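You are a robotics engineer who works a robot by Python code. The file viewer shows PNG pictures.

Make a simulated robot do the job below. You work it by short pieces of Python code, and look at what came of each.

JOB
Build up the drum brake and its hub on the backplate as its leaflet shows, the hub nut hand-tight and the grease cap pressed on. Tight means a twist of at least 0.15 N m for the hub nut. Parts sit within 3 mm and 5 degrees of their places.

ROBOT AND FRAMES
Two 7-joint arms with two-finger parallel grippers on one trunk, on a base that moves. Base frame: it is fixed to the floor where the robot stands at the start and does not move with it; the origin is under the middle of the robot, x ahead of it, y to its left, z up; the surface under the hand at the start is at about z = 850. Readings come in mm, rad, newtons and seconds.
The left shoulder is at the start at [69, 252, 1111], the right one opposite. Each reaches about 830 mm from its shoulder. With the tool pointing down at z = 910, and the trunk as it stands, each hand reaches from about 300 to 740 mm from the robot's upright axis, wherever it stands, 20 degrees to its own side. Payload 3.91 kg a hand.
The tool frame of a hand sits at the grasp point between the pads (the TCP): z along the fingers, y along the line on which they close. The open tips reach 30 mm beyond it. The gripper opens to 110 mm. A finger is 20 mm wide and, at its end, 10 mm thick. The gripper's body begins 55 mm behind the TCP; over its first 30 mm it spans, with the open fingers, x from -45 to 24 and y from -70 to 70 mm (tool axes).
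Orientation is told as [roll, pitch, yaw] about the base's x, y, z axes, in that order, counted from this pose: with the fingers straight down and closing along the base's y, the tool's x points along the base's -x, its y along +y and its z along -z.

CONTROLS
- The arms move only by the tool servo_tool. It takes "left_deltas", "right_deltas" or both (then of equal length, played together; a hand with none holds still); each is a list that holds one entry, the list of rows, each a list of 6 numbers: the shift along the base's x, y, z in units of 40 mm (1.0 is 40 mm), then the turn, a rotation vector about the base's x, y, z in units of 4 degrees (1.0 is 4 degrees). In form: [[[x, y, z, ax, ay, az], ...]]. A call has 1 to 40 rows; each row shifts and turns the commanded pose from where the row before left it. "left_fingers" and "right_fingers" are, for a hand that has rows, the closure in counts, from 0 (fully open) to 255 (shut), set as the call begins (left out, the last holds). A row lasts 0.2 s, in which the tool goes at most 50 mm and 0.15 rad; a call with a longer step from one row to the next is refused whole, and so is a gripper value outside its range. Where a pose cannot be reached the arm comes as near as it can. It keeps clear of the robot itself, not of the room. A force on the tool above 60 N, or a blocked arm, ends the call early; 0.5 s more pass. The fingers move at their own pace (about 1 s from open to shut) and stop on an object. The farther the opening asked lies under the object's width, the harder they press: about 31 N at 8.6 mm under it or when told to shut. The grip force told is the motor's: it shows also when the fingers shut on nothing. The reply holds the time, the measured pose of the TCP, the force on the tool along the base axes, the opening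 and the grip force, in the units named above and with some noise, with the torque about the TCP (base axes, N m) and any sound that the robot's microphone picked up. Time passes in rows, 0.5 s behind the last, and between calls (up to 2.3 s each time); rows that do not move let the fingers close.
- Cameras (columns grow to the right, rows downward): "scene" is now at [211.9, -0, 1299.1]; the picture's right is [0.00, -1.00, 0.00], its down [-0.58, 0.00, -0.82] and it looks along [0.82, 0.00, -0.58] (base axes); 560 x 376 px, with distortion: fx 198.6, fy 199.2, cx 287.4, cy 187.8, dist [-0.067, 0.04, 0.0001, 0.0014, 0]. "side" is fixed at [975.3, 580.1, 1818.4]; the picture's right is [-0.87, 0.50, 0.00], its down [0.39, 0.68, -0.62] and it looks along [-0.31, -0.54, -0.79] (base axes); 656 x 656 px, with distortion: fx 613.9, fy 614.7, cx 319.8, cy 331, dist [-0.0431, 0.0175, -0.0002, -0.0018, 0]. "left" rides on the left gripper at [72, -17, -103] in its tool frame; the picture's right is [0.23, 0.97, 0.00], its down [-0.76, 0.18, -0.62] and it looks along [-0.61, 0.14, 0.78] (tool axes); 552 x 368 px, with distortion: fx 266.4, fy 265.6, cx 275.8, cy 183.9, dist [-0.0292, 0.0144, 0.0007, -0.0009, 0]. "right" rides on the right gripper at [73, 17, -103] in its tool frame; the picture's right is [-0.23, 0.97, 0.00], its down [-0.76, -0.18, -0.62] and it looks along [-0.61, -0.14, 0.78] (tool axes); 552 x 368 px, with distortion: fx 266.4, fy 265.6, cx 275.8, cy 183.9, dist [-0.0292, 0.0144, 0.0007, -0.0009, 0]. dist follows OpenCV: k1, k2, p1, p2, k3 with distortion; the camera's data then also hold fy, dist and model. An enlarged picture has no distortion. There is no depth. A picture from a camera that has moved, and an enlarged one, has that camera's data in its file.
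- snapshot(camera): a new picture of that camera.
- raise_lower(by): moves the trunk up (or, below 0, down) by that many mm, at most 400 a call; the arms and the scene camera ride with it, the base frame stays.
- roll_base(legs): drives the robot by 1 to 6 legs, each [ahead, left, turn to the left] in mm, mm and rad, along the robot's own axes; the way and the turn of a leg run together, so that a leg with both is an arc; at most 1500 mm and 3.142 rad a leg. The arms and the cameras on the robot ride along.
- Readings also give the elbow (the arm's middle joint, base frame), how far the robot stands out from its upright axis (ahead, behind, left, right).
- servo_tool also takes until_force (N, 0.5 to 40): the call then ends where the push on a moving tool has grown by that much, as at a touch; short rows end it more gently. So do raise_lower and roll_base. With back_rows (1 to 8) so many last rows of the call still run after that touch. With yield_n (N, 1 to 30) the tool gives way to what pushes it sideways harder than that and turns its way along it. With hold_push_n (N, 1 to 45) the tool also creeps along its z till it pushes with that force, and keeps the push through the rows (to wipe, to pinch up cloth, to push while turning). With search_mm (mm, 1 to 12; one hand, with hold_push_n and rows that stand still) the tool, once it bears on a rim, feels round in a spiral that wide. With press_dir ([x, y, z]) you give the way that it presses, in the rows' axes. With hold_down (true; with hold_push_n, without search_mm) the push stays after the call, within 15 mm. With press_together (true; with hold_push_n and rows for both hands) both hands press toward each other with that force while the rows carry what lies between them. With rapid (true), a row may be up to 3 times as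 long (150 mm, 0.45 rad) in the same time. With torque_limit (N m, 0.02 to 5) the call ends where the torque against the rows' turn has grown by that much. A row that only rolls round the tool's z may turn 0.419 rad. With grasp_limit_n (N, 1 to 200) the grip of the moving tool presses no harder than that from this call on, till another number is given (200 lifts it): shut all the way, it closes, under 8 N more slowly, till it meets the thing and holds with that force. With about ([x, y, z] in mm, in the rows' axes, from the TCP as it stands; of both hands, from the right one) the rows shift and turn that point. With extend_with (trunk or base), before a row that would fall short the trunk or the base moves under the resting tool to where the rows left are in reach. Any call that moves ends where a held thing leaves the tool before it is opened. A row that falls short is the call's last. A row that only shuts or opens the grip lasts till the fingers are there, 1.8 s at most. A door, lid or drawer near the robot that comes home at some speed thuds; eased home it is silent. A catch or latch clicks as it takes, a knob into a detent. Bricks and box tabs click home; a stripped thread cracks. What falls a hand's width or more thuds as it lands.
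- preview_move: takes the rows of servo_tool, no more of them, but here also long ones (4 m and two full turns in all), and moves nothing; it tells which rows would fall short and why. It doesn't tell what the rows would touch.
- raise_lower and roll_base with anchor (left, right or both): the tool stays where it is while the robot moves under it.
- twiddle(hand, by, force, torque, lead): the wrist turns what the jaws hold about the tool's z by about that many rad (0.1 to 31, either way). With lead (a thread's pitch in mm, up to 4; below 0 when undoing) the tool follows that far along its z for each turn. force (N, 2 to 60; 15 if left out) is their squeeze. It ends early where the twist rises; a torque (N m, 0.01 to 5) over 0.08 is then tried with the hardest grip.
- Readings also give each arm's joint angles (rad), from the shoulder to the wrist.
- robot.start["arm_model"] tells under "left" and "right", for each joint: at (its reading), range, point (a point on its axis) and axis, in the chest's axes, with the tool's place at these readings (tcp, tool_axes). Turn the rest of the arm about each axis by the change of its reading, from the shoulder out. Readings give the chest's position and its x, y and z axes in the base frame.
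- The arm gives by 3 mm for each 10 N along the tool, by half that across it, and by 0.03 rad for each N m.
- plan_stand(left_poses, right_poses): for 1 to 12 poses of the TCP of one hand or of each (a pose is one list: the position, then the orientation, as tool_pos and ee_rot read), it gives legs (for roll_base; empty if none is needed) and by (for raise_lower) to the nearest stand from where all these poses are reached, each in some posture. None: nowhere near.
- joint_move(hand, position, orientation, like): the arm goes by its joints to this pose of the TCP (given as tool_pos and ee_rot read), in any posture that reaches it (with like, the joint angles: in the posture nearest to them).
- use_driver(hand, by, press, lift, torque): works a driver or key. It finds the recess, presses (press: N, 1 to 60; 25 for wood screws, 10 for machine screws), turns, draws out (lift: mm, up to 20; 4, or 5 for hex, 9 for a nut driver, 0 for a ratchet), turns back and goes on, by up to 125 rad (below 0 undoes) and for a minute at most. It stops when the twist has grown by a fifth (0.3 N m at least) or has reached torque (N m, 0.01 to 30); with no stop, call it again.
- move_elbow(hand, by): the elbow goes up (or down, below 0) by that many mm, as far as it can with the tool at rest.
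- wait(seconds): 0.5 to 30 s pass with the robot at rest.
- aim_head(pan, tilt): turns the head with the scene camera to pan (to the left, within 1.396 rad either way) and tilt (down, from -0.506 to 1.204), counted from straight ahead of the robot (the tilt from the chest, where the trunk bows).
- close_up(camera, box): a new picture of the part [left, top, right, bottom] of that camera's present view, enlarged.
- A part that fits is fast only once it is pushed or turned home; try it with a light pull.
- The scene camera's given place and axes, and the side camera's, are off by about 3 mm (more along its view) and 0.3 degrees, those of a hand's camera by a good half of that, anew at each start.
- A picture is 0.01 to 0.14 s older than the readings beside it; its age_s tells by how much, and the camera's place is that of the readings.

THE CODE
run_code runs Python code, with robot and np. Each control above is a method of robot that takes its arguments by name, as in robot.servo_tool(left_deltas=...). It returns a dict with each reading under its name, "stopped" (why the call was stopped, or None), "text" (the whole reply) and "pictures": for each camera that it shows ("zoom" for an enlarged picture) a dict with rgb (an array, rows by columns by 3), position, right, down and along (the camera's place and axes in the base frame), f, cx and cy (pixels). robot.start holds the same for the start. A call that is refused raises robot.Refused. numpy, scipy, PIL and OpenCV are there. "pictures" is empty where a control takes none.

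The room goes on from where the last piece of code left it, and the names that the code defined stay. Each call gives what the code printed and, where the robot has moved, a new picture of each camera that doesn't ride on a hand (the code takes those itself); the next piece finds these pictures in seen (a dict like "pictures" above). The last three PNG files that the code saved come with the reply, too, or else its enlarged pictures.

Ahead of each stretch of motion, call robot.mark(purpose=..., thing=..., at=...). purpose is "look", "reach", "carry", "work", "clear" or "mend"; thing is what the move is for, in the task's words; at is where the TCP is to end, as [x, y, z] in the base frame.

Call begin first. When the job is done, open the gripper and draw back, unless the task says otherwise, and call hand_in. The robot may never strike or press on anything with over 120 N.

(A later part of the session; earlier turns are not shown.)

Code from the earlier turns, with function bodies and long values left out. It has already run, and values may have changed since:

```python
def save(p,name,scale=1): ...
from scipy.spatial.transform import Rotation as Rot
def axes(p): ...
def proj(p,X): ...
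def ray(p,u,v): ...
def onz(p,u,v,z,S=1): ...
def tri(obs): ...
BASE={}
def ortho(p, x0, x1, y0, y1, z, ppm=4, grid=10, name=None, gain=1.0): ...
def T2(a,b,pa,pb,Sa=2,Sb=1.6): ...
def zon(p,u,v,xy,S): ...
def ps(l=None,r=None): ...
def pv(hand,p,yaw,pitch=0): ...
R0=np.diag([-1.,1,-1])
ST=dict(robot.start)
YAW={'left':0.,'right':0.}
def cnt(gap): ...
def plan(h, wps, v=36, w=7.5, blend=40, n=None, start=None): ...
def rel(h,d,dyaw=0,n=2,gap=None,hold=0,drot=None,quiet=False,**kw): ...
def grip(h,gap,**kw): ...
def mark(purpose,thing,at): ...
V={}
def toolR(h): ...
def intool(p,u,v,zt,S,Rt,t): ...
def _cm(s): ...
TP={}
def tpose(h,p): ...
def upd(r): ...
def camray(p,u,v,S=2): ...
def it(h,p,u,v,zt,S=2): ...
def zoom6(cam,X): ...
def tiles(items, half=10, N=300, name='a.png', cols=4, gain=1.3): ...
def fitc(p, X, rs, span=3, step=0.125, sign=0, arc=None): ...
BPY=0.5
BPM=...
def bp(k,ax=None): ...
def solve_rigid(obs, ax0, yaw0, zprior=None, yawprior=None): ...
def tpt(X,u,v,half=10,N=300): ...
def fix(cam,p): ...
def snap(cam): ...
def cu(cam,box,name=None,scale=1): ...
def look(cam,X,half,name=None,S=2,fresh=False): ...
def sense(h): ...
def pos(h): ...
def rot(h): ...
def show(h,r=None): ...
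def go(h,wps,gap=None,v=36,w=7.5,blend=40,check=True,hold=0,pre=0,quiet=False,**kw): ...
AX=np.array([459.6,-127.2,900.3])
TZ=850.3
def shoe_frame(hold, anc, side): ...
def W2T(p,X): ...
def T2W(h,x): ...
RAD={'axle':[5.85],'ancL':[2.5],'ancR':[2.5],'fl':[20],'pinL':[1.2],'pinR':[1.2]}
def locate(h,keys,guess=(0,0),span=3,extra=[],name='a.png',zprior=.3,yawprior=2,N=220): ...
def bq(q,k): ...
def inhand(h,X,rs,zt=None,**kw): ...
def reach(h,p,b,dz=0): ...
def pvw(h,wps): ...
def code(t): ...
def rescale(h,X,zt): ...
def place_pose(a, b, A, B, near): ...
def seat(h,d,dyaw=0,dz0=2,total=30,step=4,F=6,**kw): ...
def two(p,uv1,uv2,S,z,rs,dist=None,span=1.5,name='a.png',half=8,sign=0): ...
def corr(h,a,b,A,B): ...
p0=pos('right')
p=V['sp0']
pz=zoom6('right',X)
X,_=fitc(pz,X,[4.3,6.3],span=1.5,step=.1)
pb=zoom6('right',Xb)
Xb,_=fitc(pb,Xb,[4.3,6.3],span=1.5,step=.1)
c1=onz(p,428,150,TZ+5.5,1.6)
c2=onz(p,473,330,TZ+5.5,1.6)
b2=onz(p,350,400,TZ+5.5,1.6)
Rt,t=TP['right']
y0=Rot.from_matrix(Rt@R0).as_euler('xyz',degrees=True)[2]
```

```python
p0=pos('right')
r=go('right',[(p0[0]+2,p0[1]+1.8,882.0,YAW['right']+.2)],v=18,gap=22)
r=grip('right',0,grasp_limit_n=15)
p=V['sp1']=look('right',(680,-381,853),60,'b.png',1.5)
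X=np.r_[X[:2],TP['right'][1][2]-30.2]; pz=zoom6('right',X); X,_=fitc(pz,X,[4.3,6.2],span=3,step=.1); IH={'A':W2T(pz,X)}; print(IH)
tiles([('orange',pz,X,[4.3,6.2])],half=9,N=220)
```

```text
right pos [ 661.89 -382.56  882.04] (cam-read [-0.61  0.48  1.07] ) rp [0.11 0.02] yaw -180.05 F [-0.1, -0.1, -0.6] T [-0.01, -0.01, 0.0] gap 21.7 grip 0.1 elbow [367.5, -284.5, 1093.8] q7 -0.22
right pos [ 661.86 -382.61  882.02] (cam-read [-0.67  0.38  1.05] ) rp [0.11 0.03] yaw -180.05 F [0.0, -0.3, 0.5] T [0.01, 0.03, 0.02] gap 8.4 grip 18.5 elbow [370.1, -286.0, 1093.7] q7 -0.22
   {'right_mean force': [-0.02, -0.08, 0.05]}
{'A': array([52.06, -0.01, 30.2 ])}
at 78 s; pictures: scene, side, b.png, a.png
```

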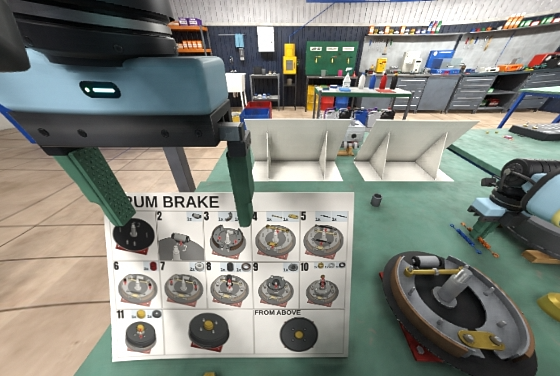

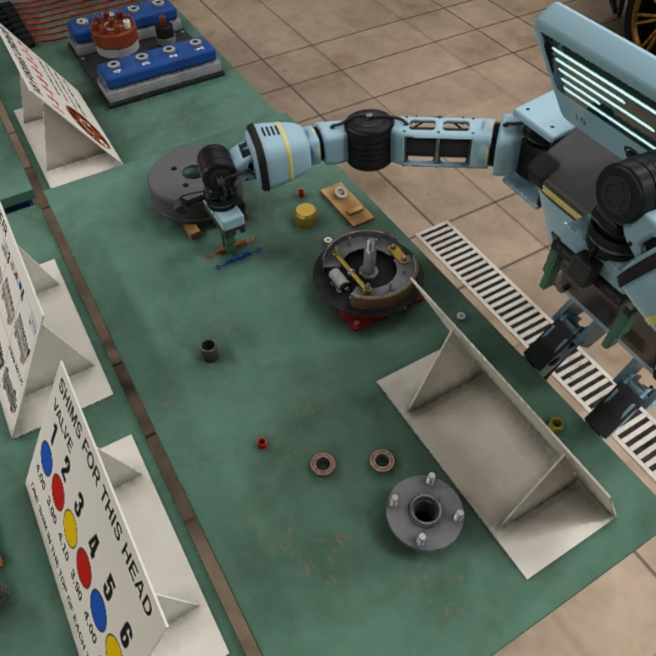

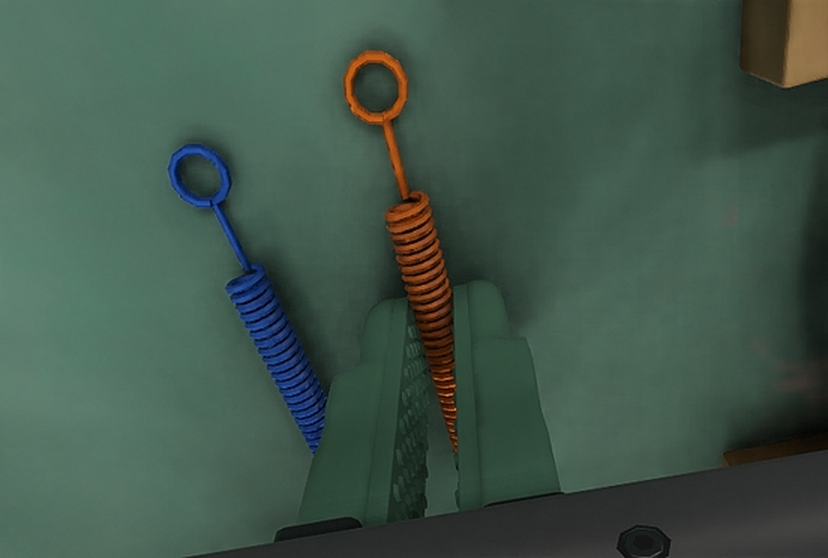

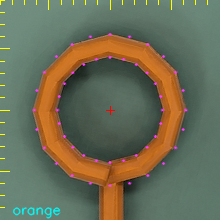

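```python
IH['B']=IH['A']*[1,0,1]-[115.7,0,0]
xy,yw=place_pose(IH['A'],IH['B'],bp('longL'),bp('longR'),-90); print(xy,yw)
mark('carry','upper return spring',(*xy,965))
r=go('right',[(662,-382,950,-178),(560,-220,1015,-120),(xy[0]+8,xy[1]-5,1012,yw),(*xy,1000,yw),(*xy,983,yw)],v=32,blend=40)
aa,pa=inhand('right',IH['A'],[4.3,6.2]); print('slip',W2T(pa,aa)-IH['A'])
q=locate('right',['pinL','ancL','ancR','shortL'],(0,0),span=3.5)
bb=T2W('right',W2T(pa,aa)*[1,0,1]-[115.7,0,0])
d,dy=corr('right',aa,bb,bq(q,'longL'),bq(q,'longR'))
tiles([('long pin',pa,bq(q,'longL'),[1.3]),('eye',pa,aa,[4.3,6.2])],half=9,N=220,name='b.png')
V['s14']=look('side',bp((41,0,40)),85,'c.png',1.2)
```

```text
[ 501.25 -121.05] -89.50502460718118
right pos [ 501.26 -120.08  981.81] (cam-read [-0.08 -1.36  0.02] ) rp [-0.09 -0.07] yaw -89.60 F [0.2, -0.1, -0.8] T [-0.02, -0.02, 0.04] gap 8.4 grip 19.6 elbow [297.1, -348.0, 1116.7] q7 -0.64
slip [-0.  0. -0.]
backplate [ 458.74 -127.09  900.16    0.38] res [0.25 0.19 0.19 0.15]
ends [-0.77 -0.14 -5.33] [-0.72 -0.24 -5.61] -> shift [-0.75 -0.19] turn 0.02
at 82 s; pictures: scene, side, a.png, b.png, c.png
```

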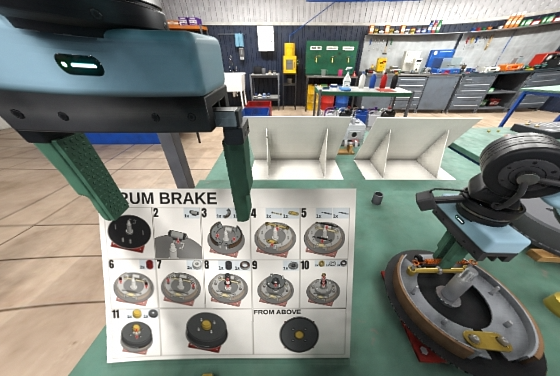

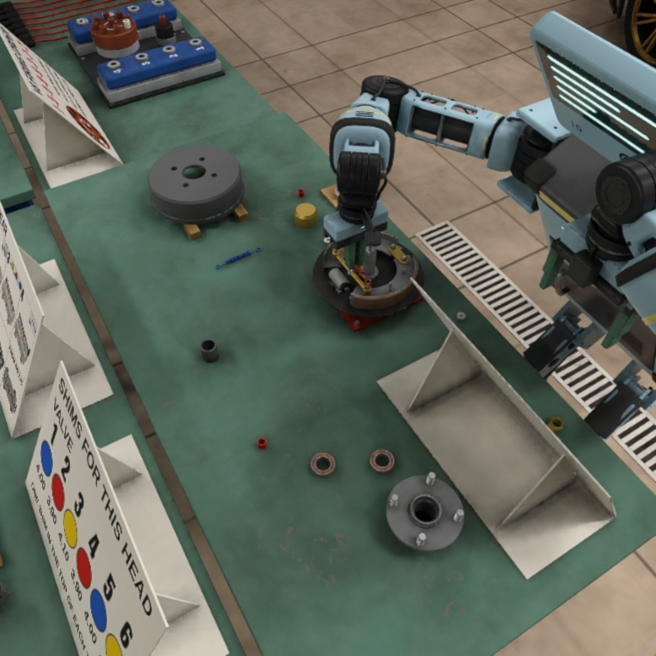

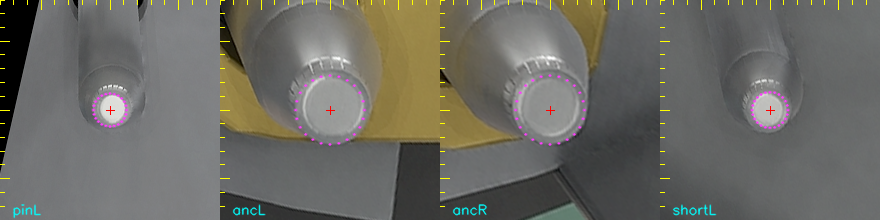

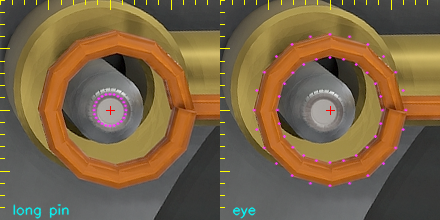

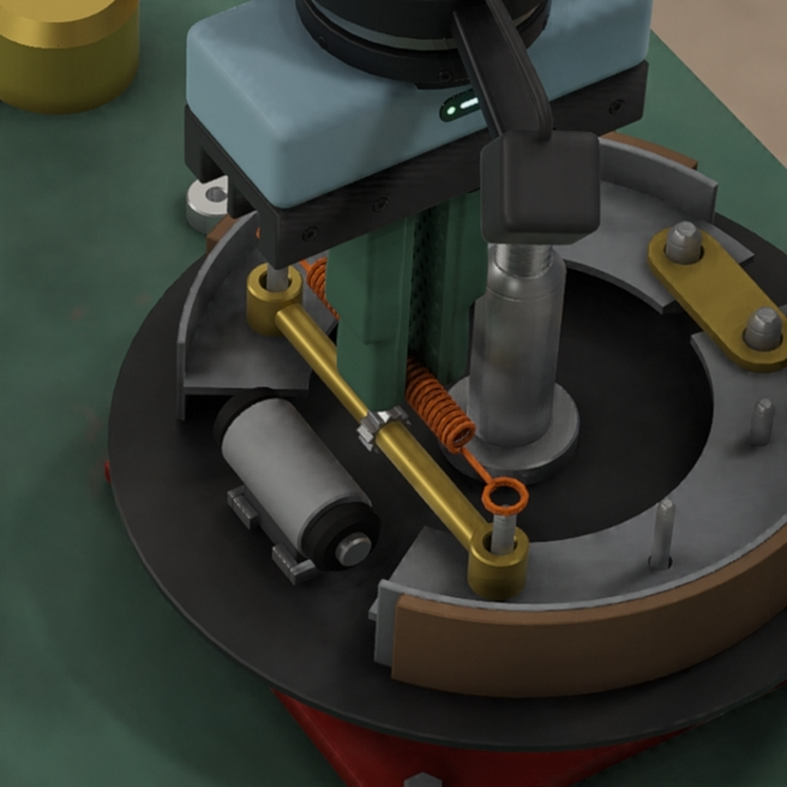

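```python
r=seat('right',d,dy,dz0=2,total=22,step=3,F=3)
V['s15']=look('side',bp((41,0,35)),85,'c.png',1.2)
```

```text
right pos [ 500.63 -120.1   964.05] (cam-read [ 0.46 -1.19  0.09] ) rp [-0.11 -0.02] yaw -89.60 F [-0.1, 0.5, 1.0] T [-0.05, -0.02, 0.01] gap 8.4 grip 18.7 elbow [297.9, -349.9, 1110.2] q7 -0.64
  STOPPED: stopped in row 9 (right hand): the force on the tool changed by as much as was asked; the commanded pose now l
  went down 17.8
at 84 s; pictures: scene, side, c.png
```

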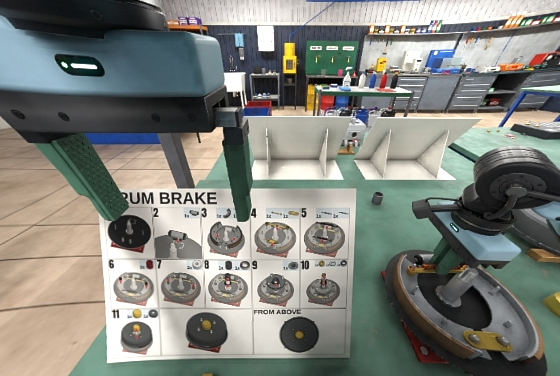

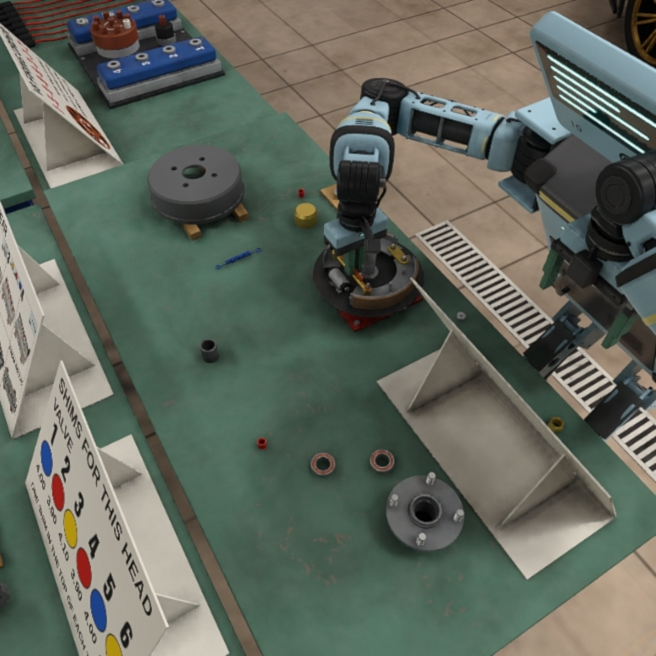

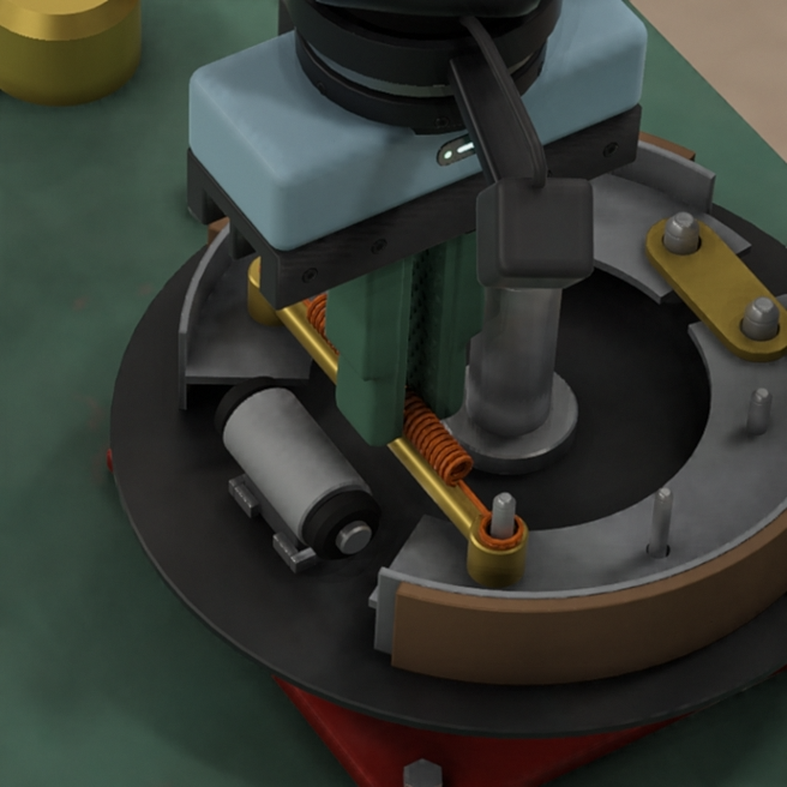

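```python
mark('clear','upper return spring',(500.6,-120,1010))
r=grip('right',17,quiet=True)
mark('reach','lower return spring',(657,-343.6,882))
p0=pos('right')
r=go('right',[(p0[0],p0[1],1015,-90),(560,-215,1005,-120),(657,-343.6,950,-178.6),(657,-343.6,915,-178.6)],blend=25)
p=V['sp2']=look('right',(665,-343,853),70,'b.png',1.5)
X=np.array([706.6,-342.3,TZ+1.5]); pz=zoom6('right',X); X,_=fitc(pz,X,[4.3,6.2],span=3,step=.1)
X2=np.array([607,-344.7,TZ+1.5]); pz2=zoom6('right',X2); X2,_=fitc(pz2,X2,[4.3,6.2],span=3,step=.1)
tiles([('far',pz,X,[4.3,6.2]),('near',pz2,X2,[4.3,6.2])],half=9,N=220); print(X,X2,np.linalg.norm(X-X2),TP['right'][1])
V['s16']=look('side',bp((41,0,35)),85,'c.png',1.2)
```

```text
right pos [ 656.66 -344.09  915.04] (cam-read [-2.09 -0.38 -0.32] ) rp [-0.26 -0.14] yaw -178.69 F [-0.8, 0.1, -0.2] T [-0.02, -0.02, -0.02] gap 16.7 grip 0.2 elbow [348.7, -309.7, 1100.1] q7 -0.04
[ 706.6 -342.8  851.8] [ 607.2 -346.6  851.8] 99.47260929522255 [ 655.61 -344.28  914.88]
at 88 s; pictures: scene, side, b.png, a.png, c.png
```

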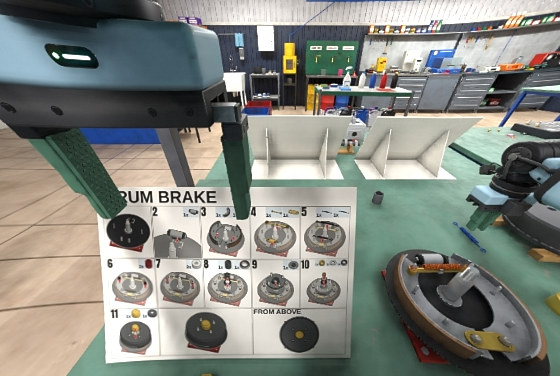

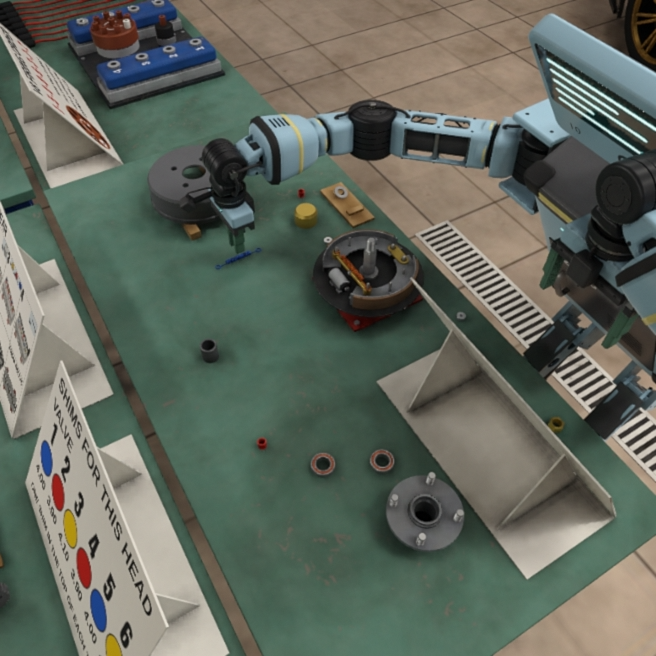

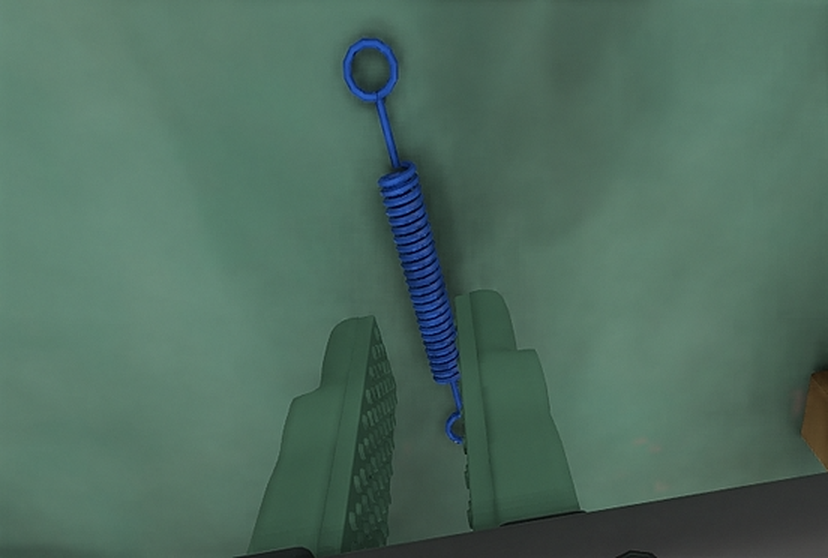

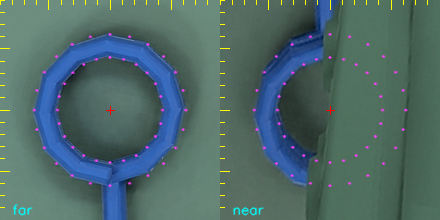

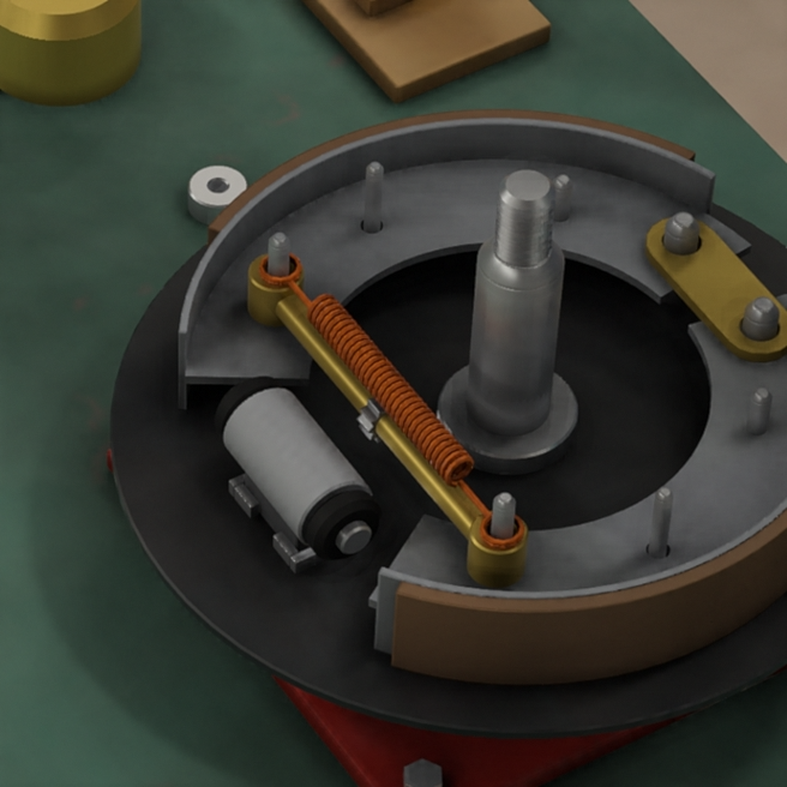

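```python
p0=pos('right')
r=go('right',[(p0[0]+1.3,p0[1]-.4,882.4,YAW['right']+.8)],v=18,gap=20,quiet=True)
r=grip('right',0,grasp_limit_n=15)
X=np.r_[X[:2],TP['right'][1][2]-30.5]; pz=zoom6('right',X); X,_=fitc(pz,X,[4.3,6.2],span=3,step=.1); IH={'A':W2T(pz,X)}; print(IH)
assert 6<ST['right_finger_gap']<11 and abs(IH['A'][1])<1.5
IH['B']=IH['A']*[1,0,1]-[99.5,0,0]
xy,yw=place_pose(IH['A'],IH['B'],bp('shortL'),bp('shortR'),-90); print(xy,yw)
mark('carry','lower return spring',(*xy,951))
r=go('right',[(657,-344,950,-176),(450,-250,1015,-110),(xy[0],xy[1]-10,1010,yw),(*xy,990,yw),(*xy,969,yw)],v=32,blend=40)
aa,pa=inhand('right',IH['A'],[4.3,6.2]); print('slip',W2T(pa,aa)-IH['A'])
q=locate('right',['shortL','ancL','ancR','fl'],(0,0),span=3.5)
bb=T2W('right',W2T(pa,aa)*[1,0,1]-[99.5,0,0])
d,dy=corr('right',aa,bb,bq(q,'shortL'),bq(q,'shortR'))
tiles([('pin',pa,bq(q,'shortL'),[1.3]),('eye',pa,aa,[4.3,6.2])],half=9,N=220,name='b.png')
save(BASE['right'],'c.png',1.3)
```

```text
right pos [ 657.12 -344.04  883.07] (cam-read [ 0.83  0.31 -0.86] ) rp [0.17 0.35] yaw -178.05 F [0.0, 0.6, 0.0] T [0.0, 0.01, -0.03] gap 8.6 grip 20.9 elbow [351.7, -309.5, 1081.2] q7 -0.05
   {'right_mean force': [0.23, -0.01, 0.16]}
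{'A': array([49.66,  0.24, 30.71])}
[ 409.88 -127.54] -89.36389314930074
right pos [ 409.   -128.15  968.7 ] (cam-read [-0.2  -0.7  -0.41] ) rp [-0.18 -0.15] yaw -89.37 F [0.4, 0.1, -0.7] T [-0.01, 0.01, 0.01] gap 8.5 grip 20.2 elbow [237.3, -378.9, 1113.8] q7 -0.52
slip [ 0.  0. -0.]
backplate [ 459.06 -127.04  897.59    1.04] res [1.26 1.48 3.14 0.57]
ends [ 0.05  0.57 -8.09] [ 0.98  0.88 -8.3 ] -> shift [0.51 0.73] turn 0.54
at 94 s; pictures: scene, side, a.png, b.png, c.png
```

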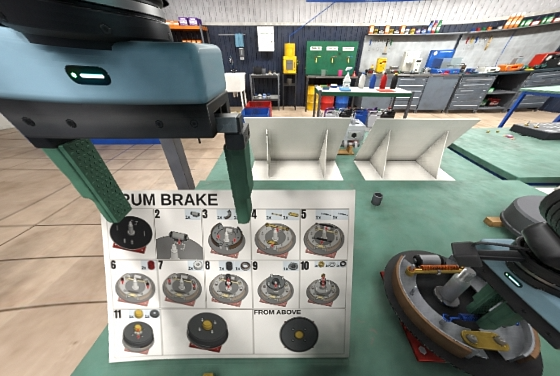

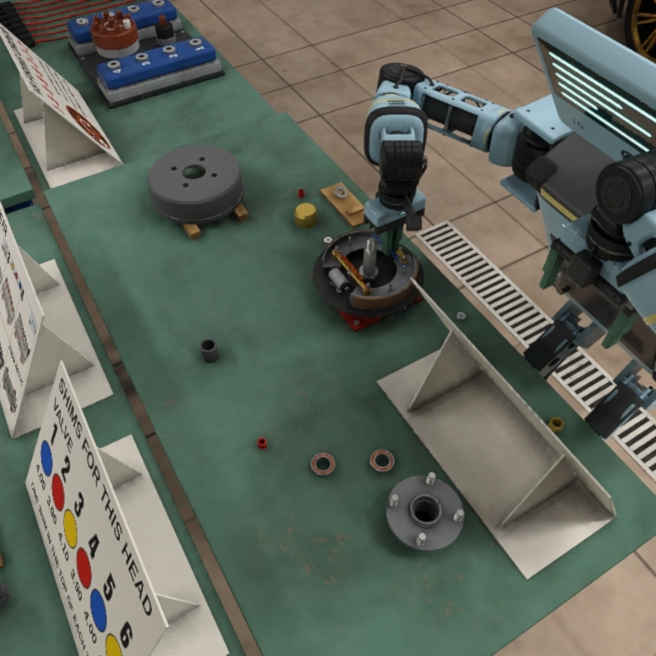

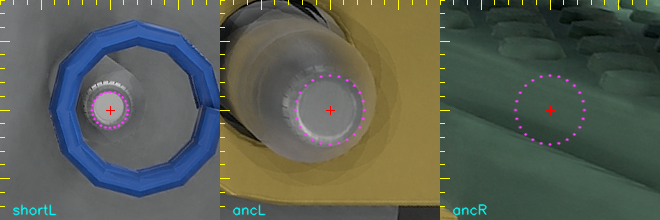

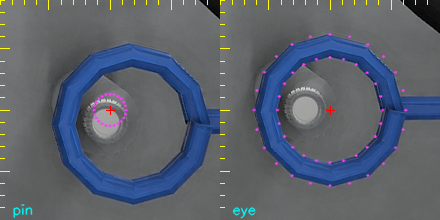

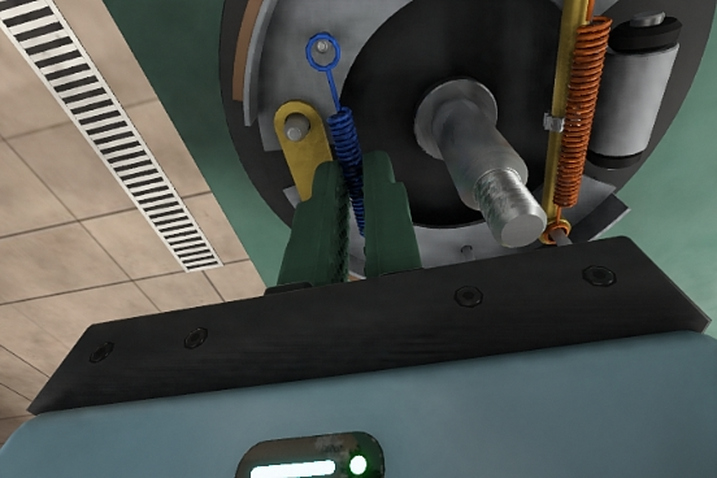

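```python
q=locate('right',['shortL','ancL','axle','fl'],(0,0),span=3)
d,dy=corr('right',aa,bb,bq(q,'shortL'),bq(q,'shortR'))
assert np.linalg.norm(d)<2.5 and abs(dy)<1
r=seat('right',d,dy,dz0=2,total=22,step=3,F=3)
V['s17']=look('side',bp((-45,0,25)),85,'c.png',1.2)
```

```text
backplate [ 458.1  -126.7   899.71    0.69] res [0.33 0.35 0.47 0.22]
ends [-0.61  1.21 -5.97] [-0.28  1.52 -6.18] -> shift [-0.45  1.36] turn 0.19
right pos [ 410.24 -126.23  951.81] (cam-read [ 0.09 -0.66  0.41] ) rp [-0.06 -0.16] yaw -88.98 F [-0.3, -0.9, 0.0] T [0.03, 0.03, -0.01] gap 8.5 grip 20.6 elbow [235.8, -378.6, 1104.8] q7 -0.53
  STOPPED: stopped in row 9 (right hand): the force on the tool changed by as much as was asked; the commanded pose now l
  went down 16.9
at 97 s; pictures: scene, side, a.png, c.png
```

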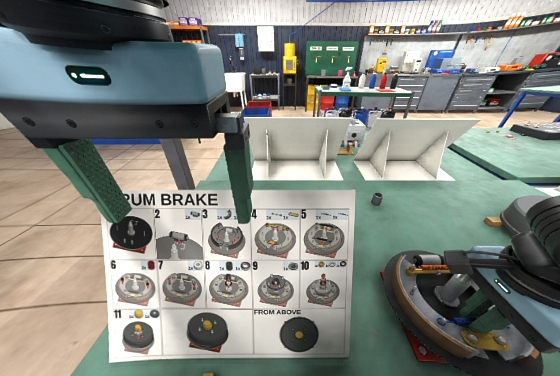

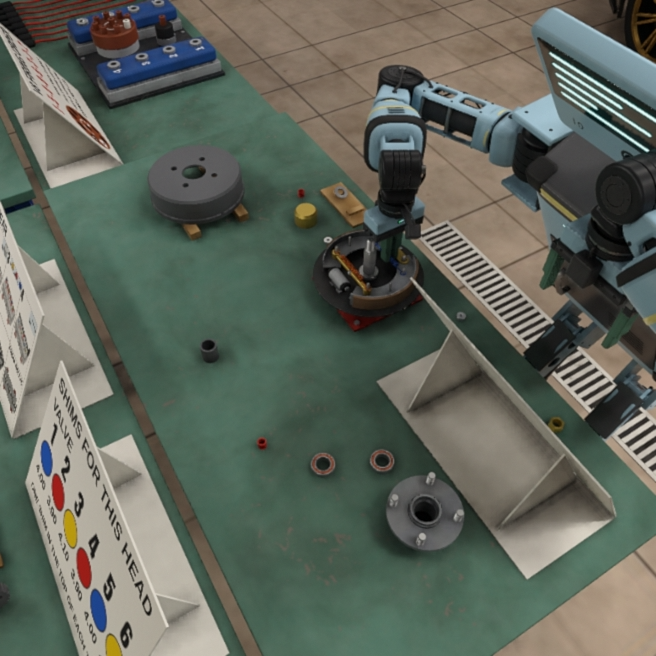

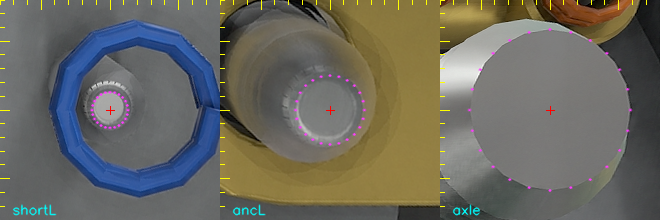

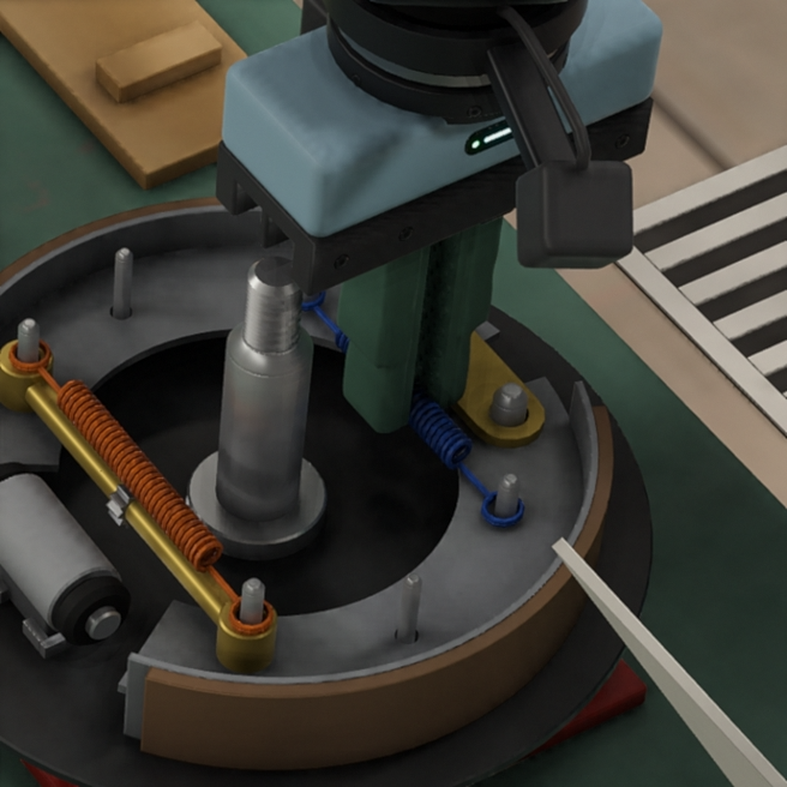

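```python
mark('clear','lower return spring',(410,-126,1000))
r=grip('right',13.5,quiet=True)
mark('reach','right hold-down spring',(432.5,-463,885))
p0=pos('right')
r=go('right',[(p0[0],p0[1],1010,-89),(420,-300,1000,-90),(432.5,-463,955,-90),(432.5,-463,920,-90)],blend=25)
p=V['rd0']=look('right',(432.5,-463,860),35,'b.png',1.4)
V['s18']=look('side',bp((-10,0,25)),105,'c.png',1.3)
```

```text
right pos [ 430.87 -464.27  919.37] (cam-read [ 0.14 -2.13  0.35] ) rp [0.01 0.17] yaw -89.88 F [-0.5, 0.2, -0.2] T [-0.01, 0.0, 0.01] gap 13.5 grip 0.1 elbow [130.8, -397.5, 1124.6] q7 -1.69
at 100 s; pictures: scene, side, b.png, c.png
```

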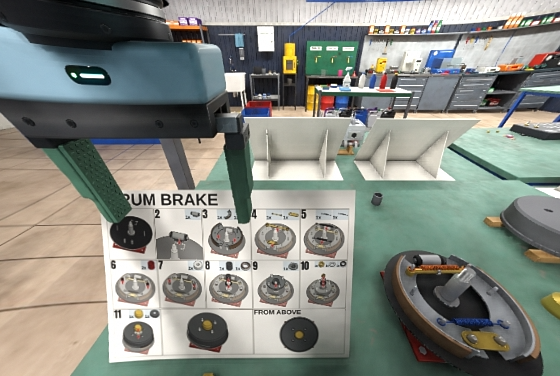

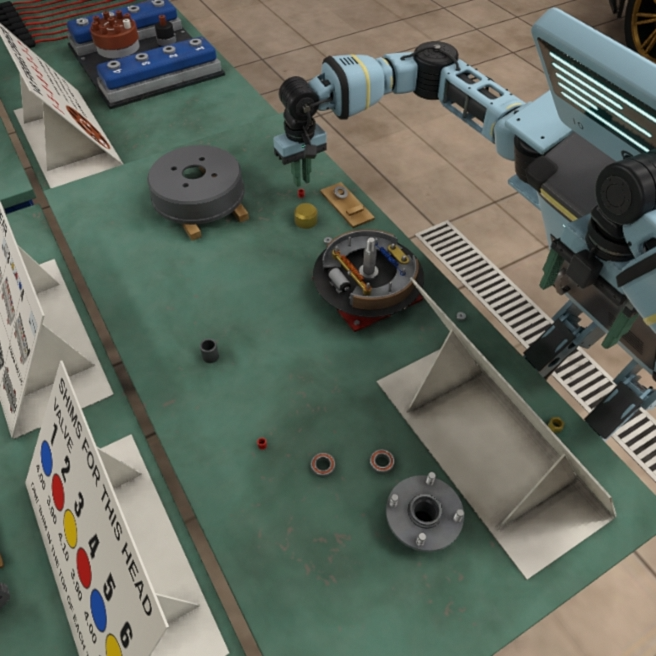

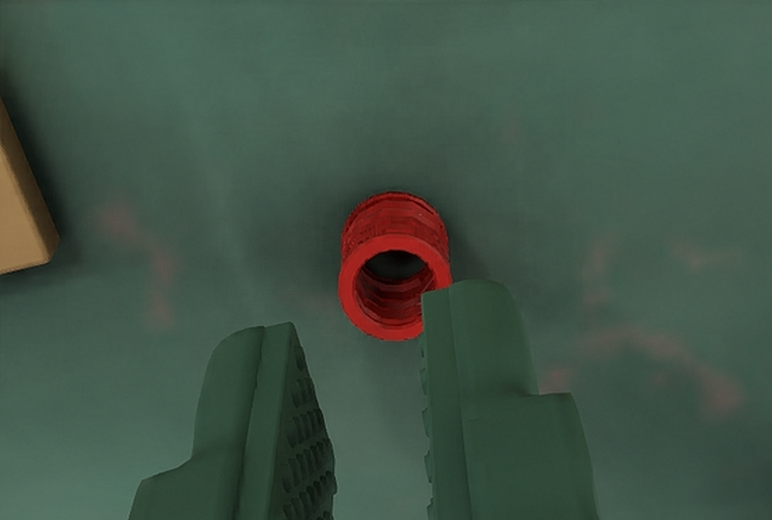

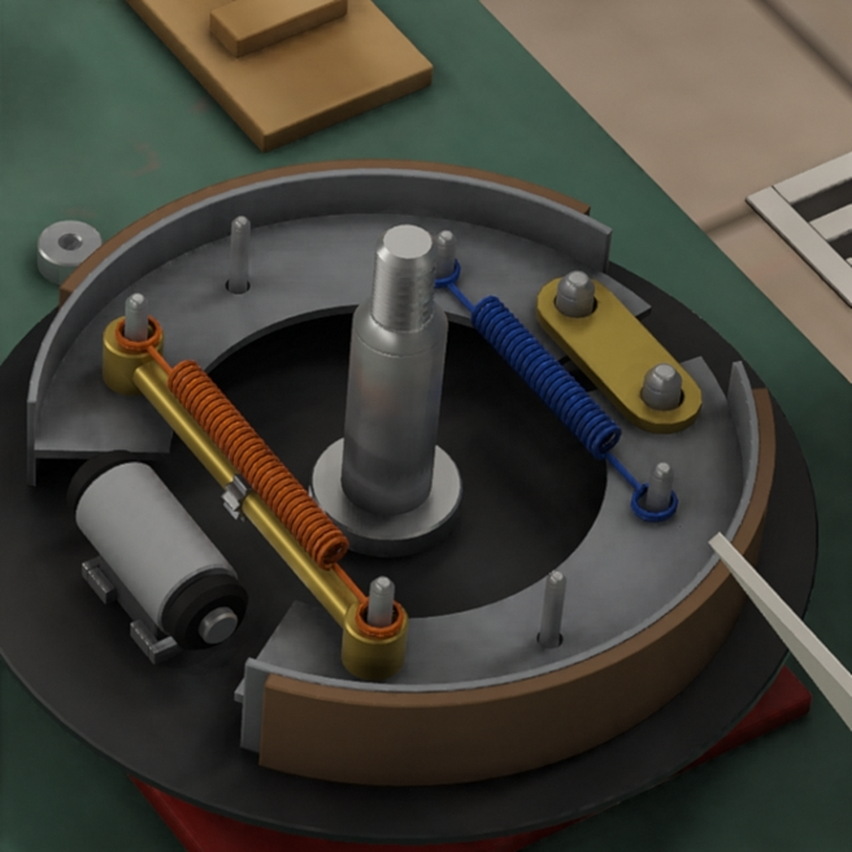

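```python
p=V['rd0']
for h_ in (14,16,18):
    X,_=fitc(p,onz(p,395,288,TZ+h_,1.4),[5,7],span=1.5,step=.1); print(h_,X, onz(p,390,191,TZ+.8,1.4)-X, np.linalg.norm((onz(p,390,191,TZ+.8,1.4)-X)[:2]))
X,_=fitc(p,onz(p,395,288,TZ+16,1.4),[5,7],span=1.5,step=.1); tiles([('red',p,X,[5,7])],half=9,N=220)
d=X-TP['right'][1]; p0=pos('right'); print(d)
r=go('right',[(p0[0]+d[0],p0[1]+d[1],885.5,-90)],v=18,gap=26,pre=0,quiet=True)
r=grip('right',0,grasp_limit_n=12)
X=T2W('right',[0,0,19.3]); pz=zoom6('right',X); X,_=fitc(pz,X,[5,7],span=3,step=.1); IH={'A':W2T(pz,X)}; print(IH); tiles([('red',pz,X,[5,7])],half=9,N=220,name='b.png')
```

```text
14 [ 433.5  -464.61  864.3 ] [  1.25   7.87 -13.2 ] 7.964533005119502
16 [ 433.78 -463.84  866.3 ] [  0.96   7.09 -15.2 ] 7.15647081118263
18 [ 434.07 -463.07  868.3 ] [  0.68   6.32 -17.2 ] 6.352965246641758
[  2.84   1.49 -53.25]
right pos [ 434.34 -462.1   885.05] (cam-read [-2.52 -1.21  0.29] ) rp [-0.16 -0.22] yaw -90.26 F [0.6, 0.1, 0.1] T [0.0, -0.03, -0.03] gap 14.6 grip 12.1 elbow [134.8, -398.6, 1118.9] q7 -1.67
   {'right_mean force': [-0.2, 0.18, -0.03]}
{'A': array([-0.4,  0. , 19.3])}
at 103 s; pictures: scene, side, a.png, b.png
```

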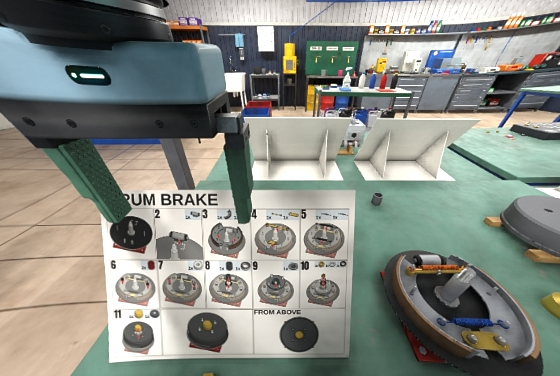

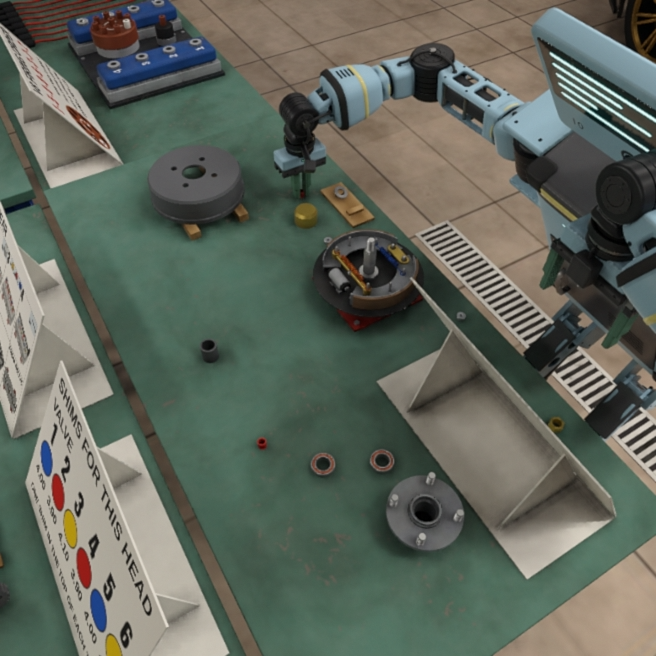

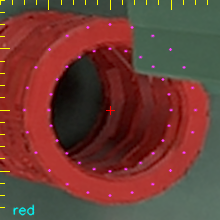

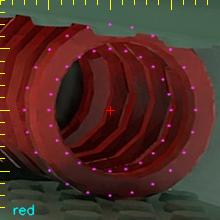

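```python
X,_=fitc(pz,X,[5.6,7.5],span=2,step=.1); IH={'A':W2T(pz,X)}; print(IH)
def over(h,A,yaw): return np.array(A)[:2]-(Rot.from_euler('z',yaw,degrees=True).apply(R0@IH['A']))[:2]
xy=over('right',bp('pinR'),-90)
mark('carry','right hold-down spring',(*xy,953))
r=go('right',[(434,-462,950,-90),(xy[0],xy[1]-20,1008,-90),(*xy,995,-90),(*xy,983,-90)],v=32,blend=40)
q=locate('right',['shortR','ancR','longR'],(0,0),span=3)
aa,pa=inhand('right',IH['A'],[5.6,7.5]); print('slip',W2T(pa,aa)-IH['A'],'offset',bq(q,'pinR')-aa)
tiles([('red',pa,aa,[5.6,7.5])],half=9,N=220,name='b.png')
V['s19']=look('side',bp((0,-74,40)),50,'c.png',1)
```

```text
{'A': array([-1.6 ,  0.01, 19.31])}
right pos [ 459.19 -200.    982.71] (cam-read [ 0.38 -0.41 -0.17] ) rp [0.24 0.15] yaw -89.93 F [0.0, 0.0, -0.3] T [-0.02, 0.0, -0.02] gap 14.5 grip 11.7 elbow [222.8, -379.7, 1103.4] q7 -0.82
backplate [ 460.18 -126.14  902.91    1.17] res [0.58 1.01 1.51]
slip [-0.   0.3  0. ] offset [  1.93   1.68 -19.11]
at 106 s; pictures: scene, side, a.png, b.png, c.png
```

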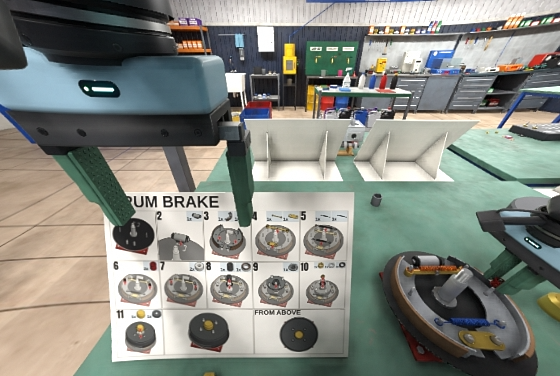

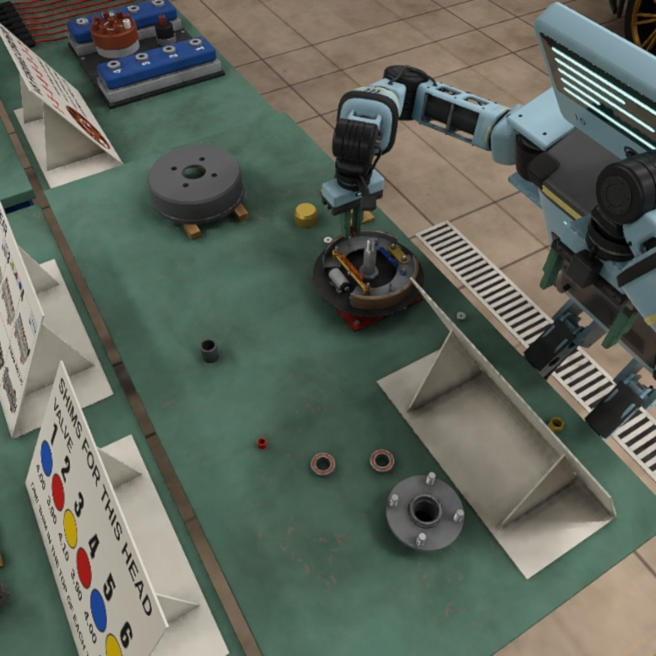

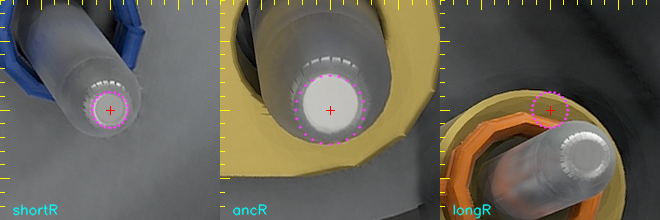

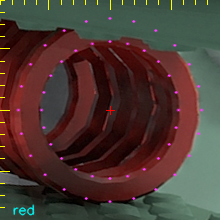

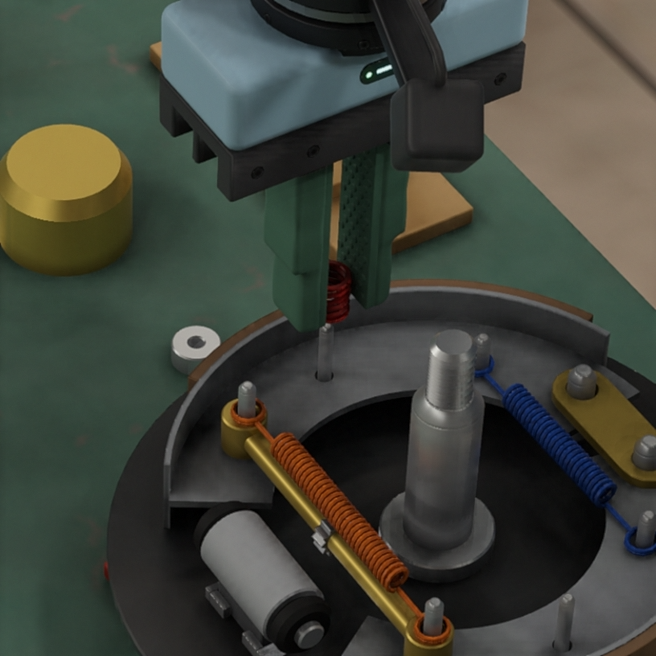

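```python
def locate(h,keys,guess=(0,0),span=3,extra=[],name='a.png',zprior=.3,yawprior=2,N=200):
    g=np.r_[guess,0]; pics={k:(look(h,bp(k)+g,26) if k=='fl' else zoom6(h,bp(k)+g)) for k in keys}
    # joint search for one common offset, then each mark on its own close by
    best=[]
    for k in keys: best.append(fitc(pics[k],bp(k)+g,RAD[k],span=span,step=.2)[0]-bp(k))
    best=np.array(best); dd=np.linalg.norm(best[:,None]-best[None],axis=2); i=np.minimum(dd,1.5).sum(1).argmin(); g=best[dd[i]<1.5].mean(0)
    q=np.r_[AX+g,BPY]
    for sp in (1.5,.8):
        obs=[(pics[k],fitc(pics[k],bq(q,k),RAD[k],span=sp,step=.2 if k=='fl' else .1)[0],BPM[k]) for k in keys]
        q,e=solve_rigid(obs+extra,AX+g,BPY,zprior,yawprior)
    print('backplate',q,'res',e)
    if name: tiles([(k,o[0],o[1],RAD[k]) for k,o in zip(keys,obs) if k!='fl'],name=name,cols=6,N=N,half=8)
    return q
q=locate('right',['shortR','ancR','longR'],(0,0),span=3); d=bq(q,'pinR')-aa; print(d)
assert np.linalg.norm(d[:2])<2.5
r=seat('right',d,0,dz0=3,total=34,step=4,F=3)
V['s19']=look('side',bp((0,-74,30)),50,'c.png',1)
```

```text
backplate [ 459.04 -128.24  900.78    0.43] res [0.46 0.33 0.28]
[ -0.17  -0.43 -21.24]
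right pos [ 461.51 -199.69  951.26] (cam-read [ 1.43 -0.58 -0.09] ) rp [0.27 0.08] yaw -89.87 F [0.7, -0.1, 0.3] T [-0.02, 0.01, 0.01] gap 14.5 grip 11.6 elbow [215.9, -382.8, 1096.9] q7 -0.83
  STOPPED: stopped in row 10 (right hand): the force on the tool changed by as much as was asked; the commanded pose now 
  went down 31.5
at 108 s; pictures: scene, side, a.png, c.png
```

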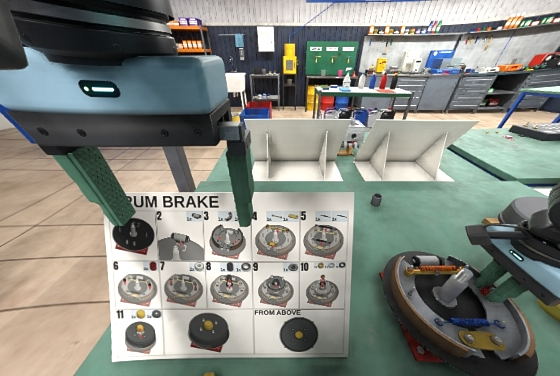

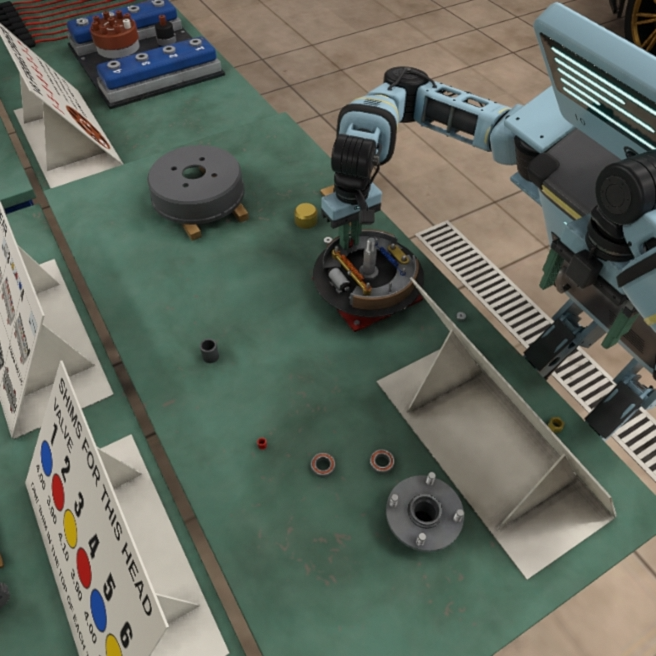

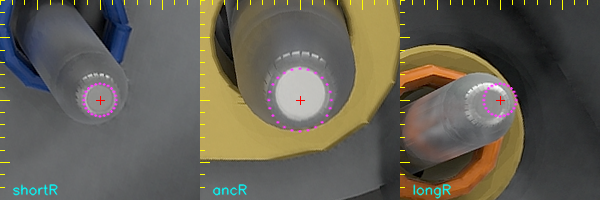

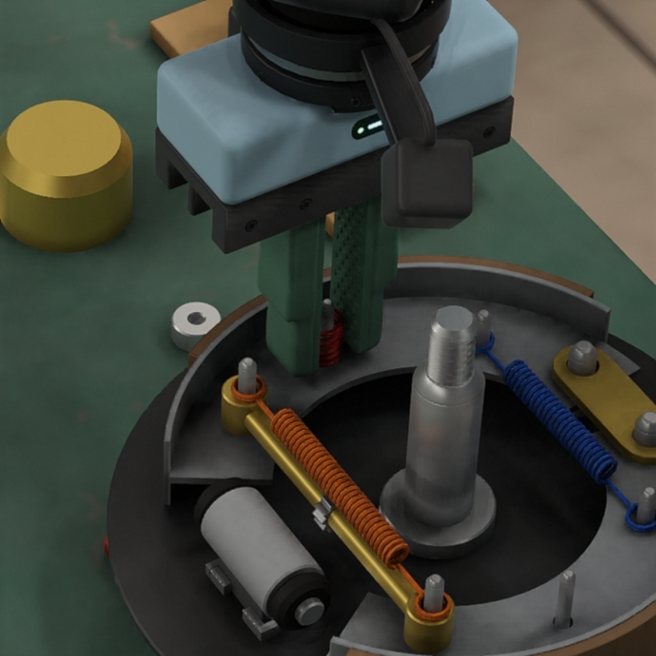

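```python
def roll(to,hd=0.,**kw):
    x,y,h=ST['robot x, y, heading']; d=Rot.from_euler('z',-h).apply([to[0]-x,to[1]-y,0])
    r=upd(robot.roll_base(legs=[[float(d[0]),float(d[1]),float(hd)]],**kw)); print('base',ST['robot x, y, heading'],r['stopped'],{k:v for k,v in r.items() if k not in robot.start and 'joints allow' not in k}); return r
mark('clear','right hold-down spring',(461,-200,1000))
r=grip('right',25,quiet=True)
mark('reach','left hold-down spring',(815,92,885))
p0=pos('right'); b=np.array(ST['robot x, y, heading'][:2]); dB=np.array([142,210])-b
r=go('right',[(p0[0],p0[1],1045,-90),(610,-90,1030,-90),(815-dB[0],92-dB[1],940,-90)],blend=45)
r=roll((142,210)); show('right')
p=V['rd1']=look('right',(815,92,860),35,'b.png',1.2)
X,_=fitc(p,[815,92,TZ+15.5],[5.6,7.5],span=4,step=.1); tiles([('red',p,X,[5.6,7.5])],half=9,N=220); print(X-TP['right'][1])
print(pvw('right',[(815,92,884,-90)]))
```

```text
right pos [725.85  69.41 940.63] (cam-read [ 0.1   1.82 -0.94] ) rp [-0.16  0.01] yaw -89.90 F [0.4, 0.0, -0.2] T [-0.03, -0.03, 0.01] gap 24.2 grip 0.0 elbow [456.4, -76.7, 1117.4] q7 -0.98
base [140.9, 213.4, -0.004] None {}
right pos [813.16  91.97 941.44] (cam-read [ 0.72 -0.86 -0.72] ) rp [-0.09  0.04] yaw -89.96 F [-0.2, 0.2, 0.2] T [-0.01, 0.02, -0.01] gap 24.2 grip 0.0 elbow [540.4, -56.2, 1116.7] q7 -0.98
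[  1.98   0.96 -75.28]
every row is in reach
at 114 s; pictures: scene, side, b.png, a.png
```

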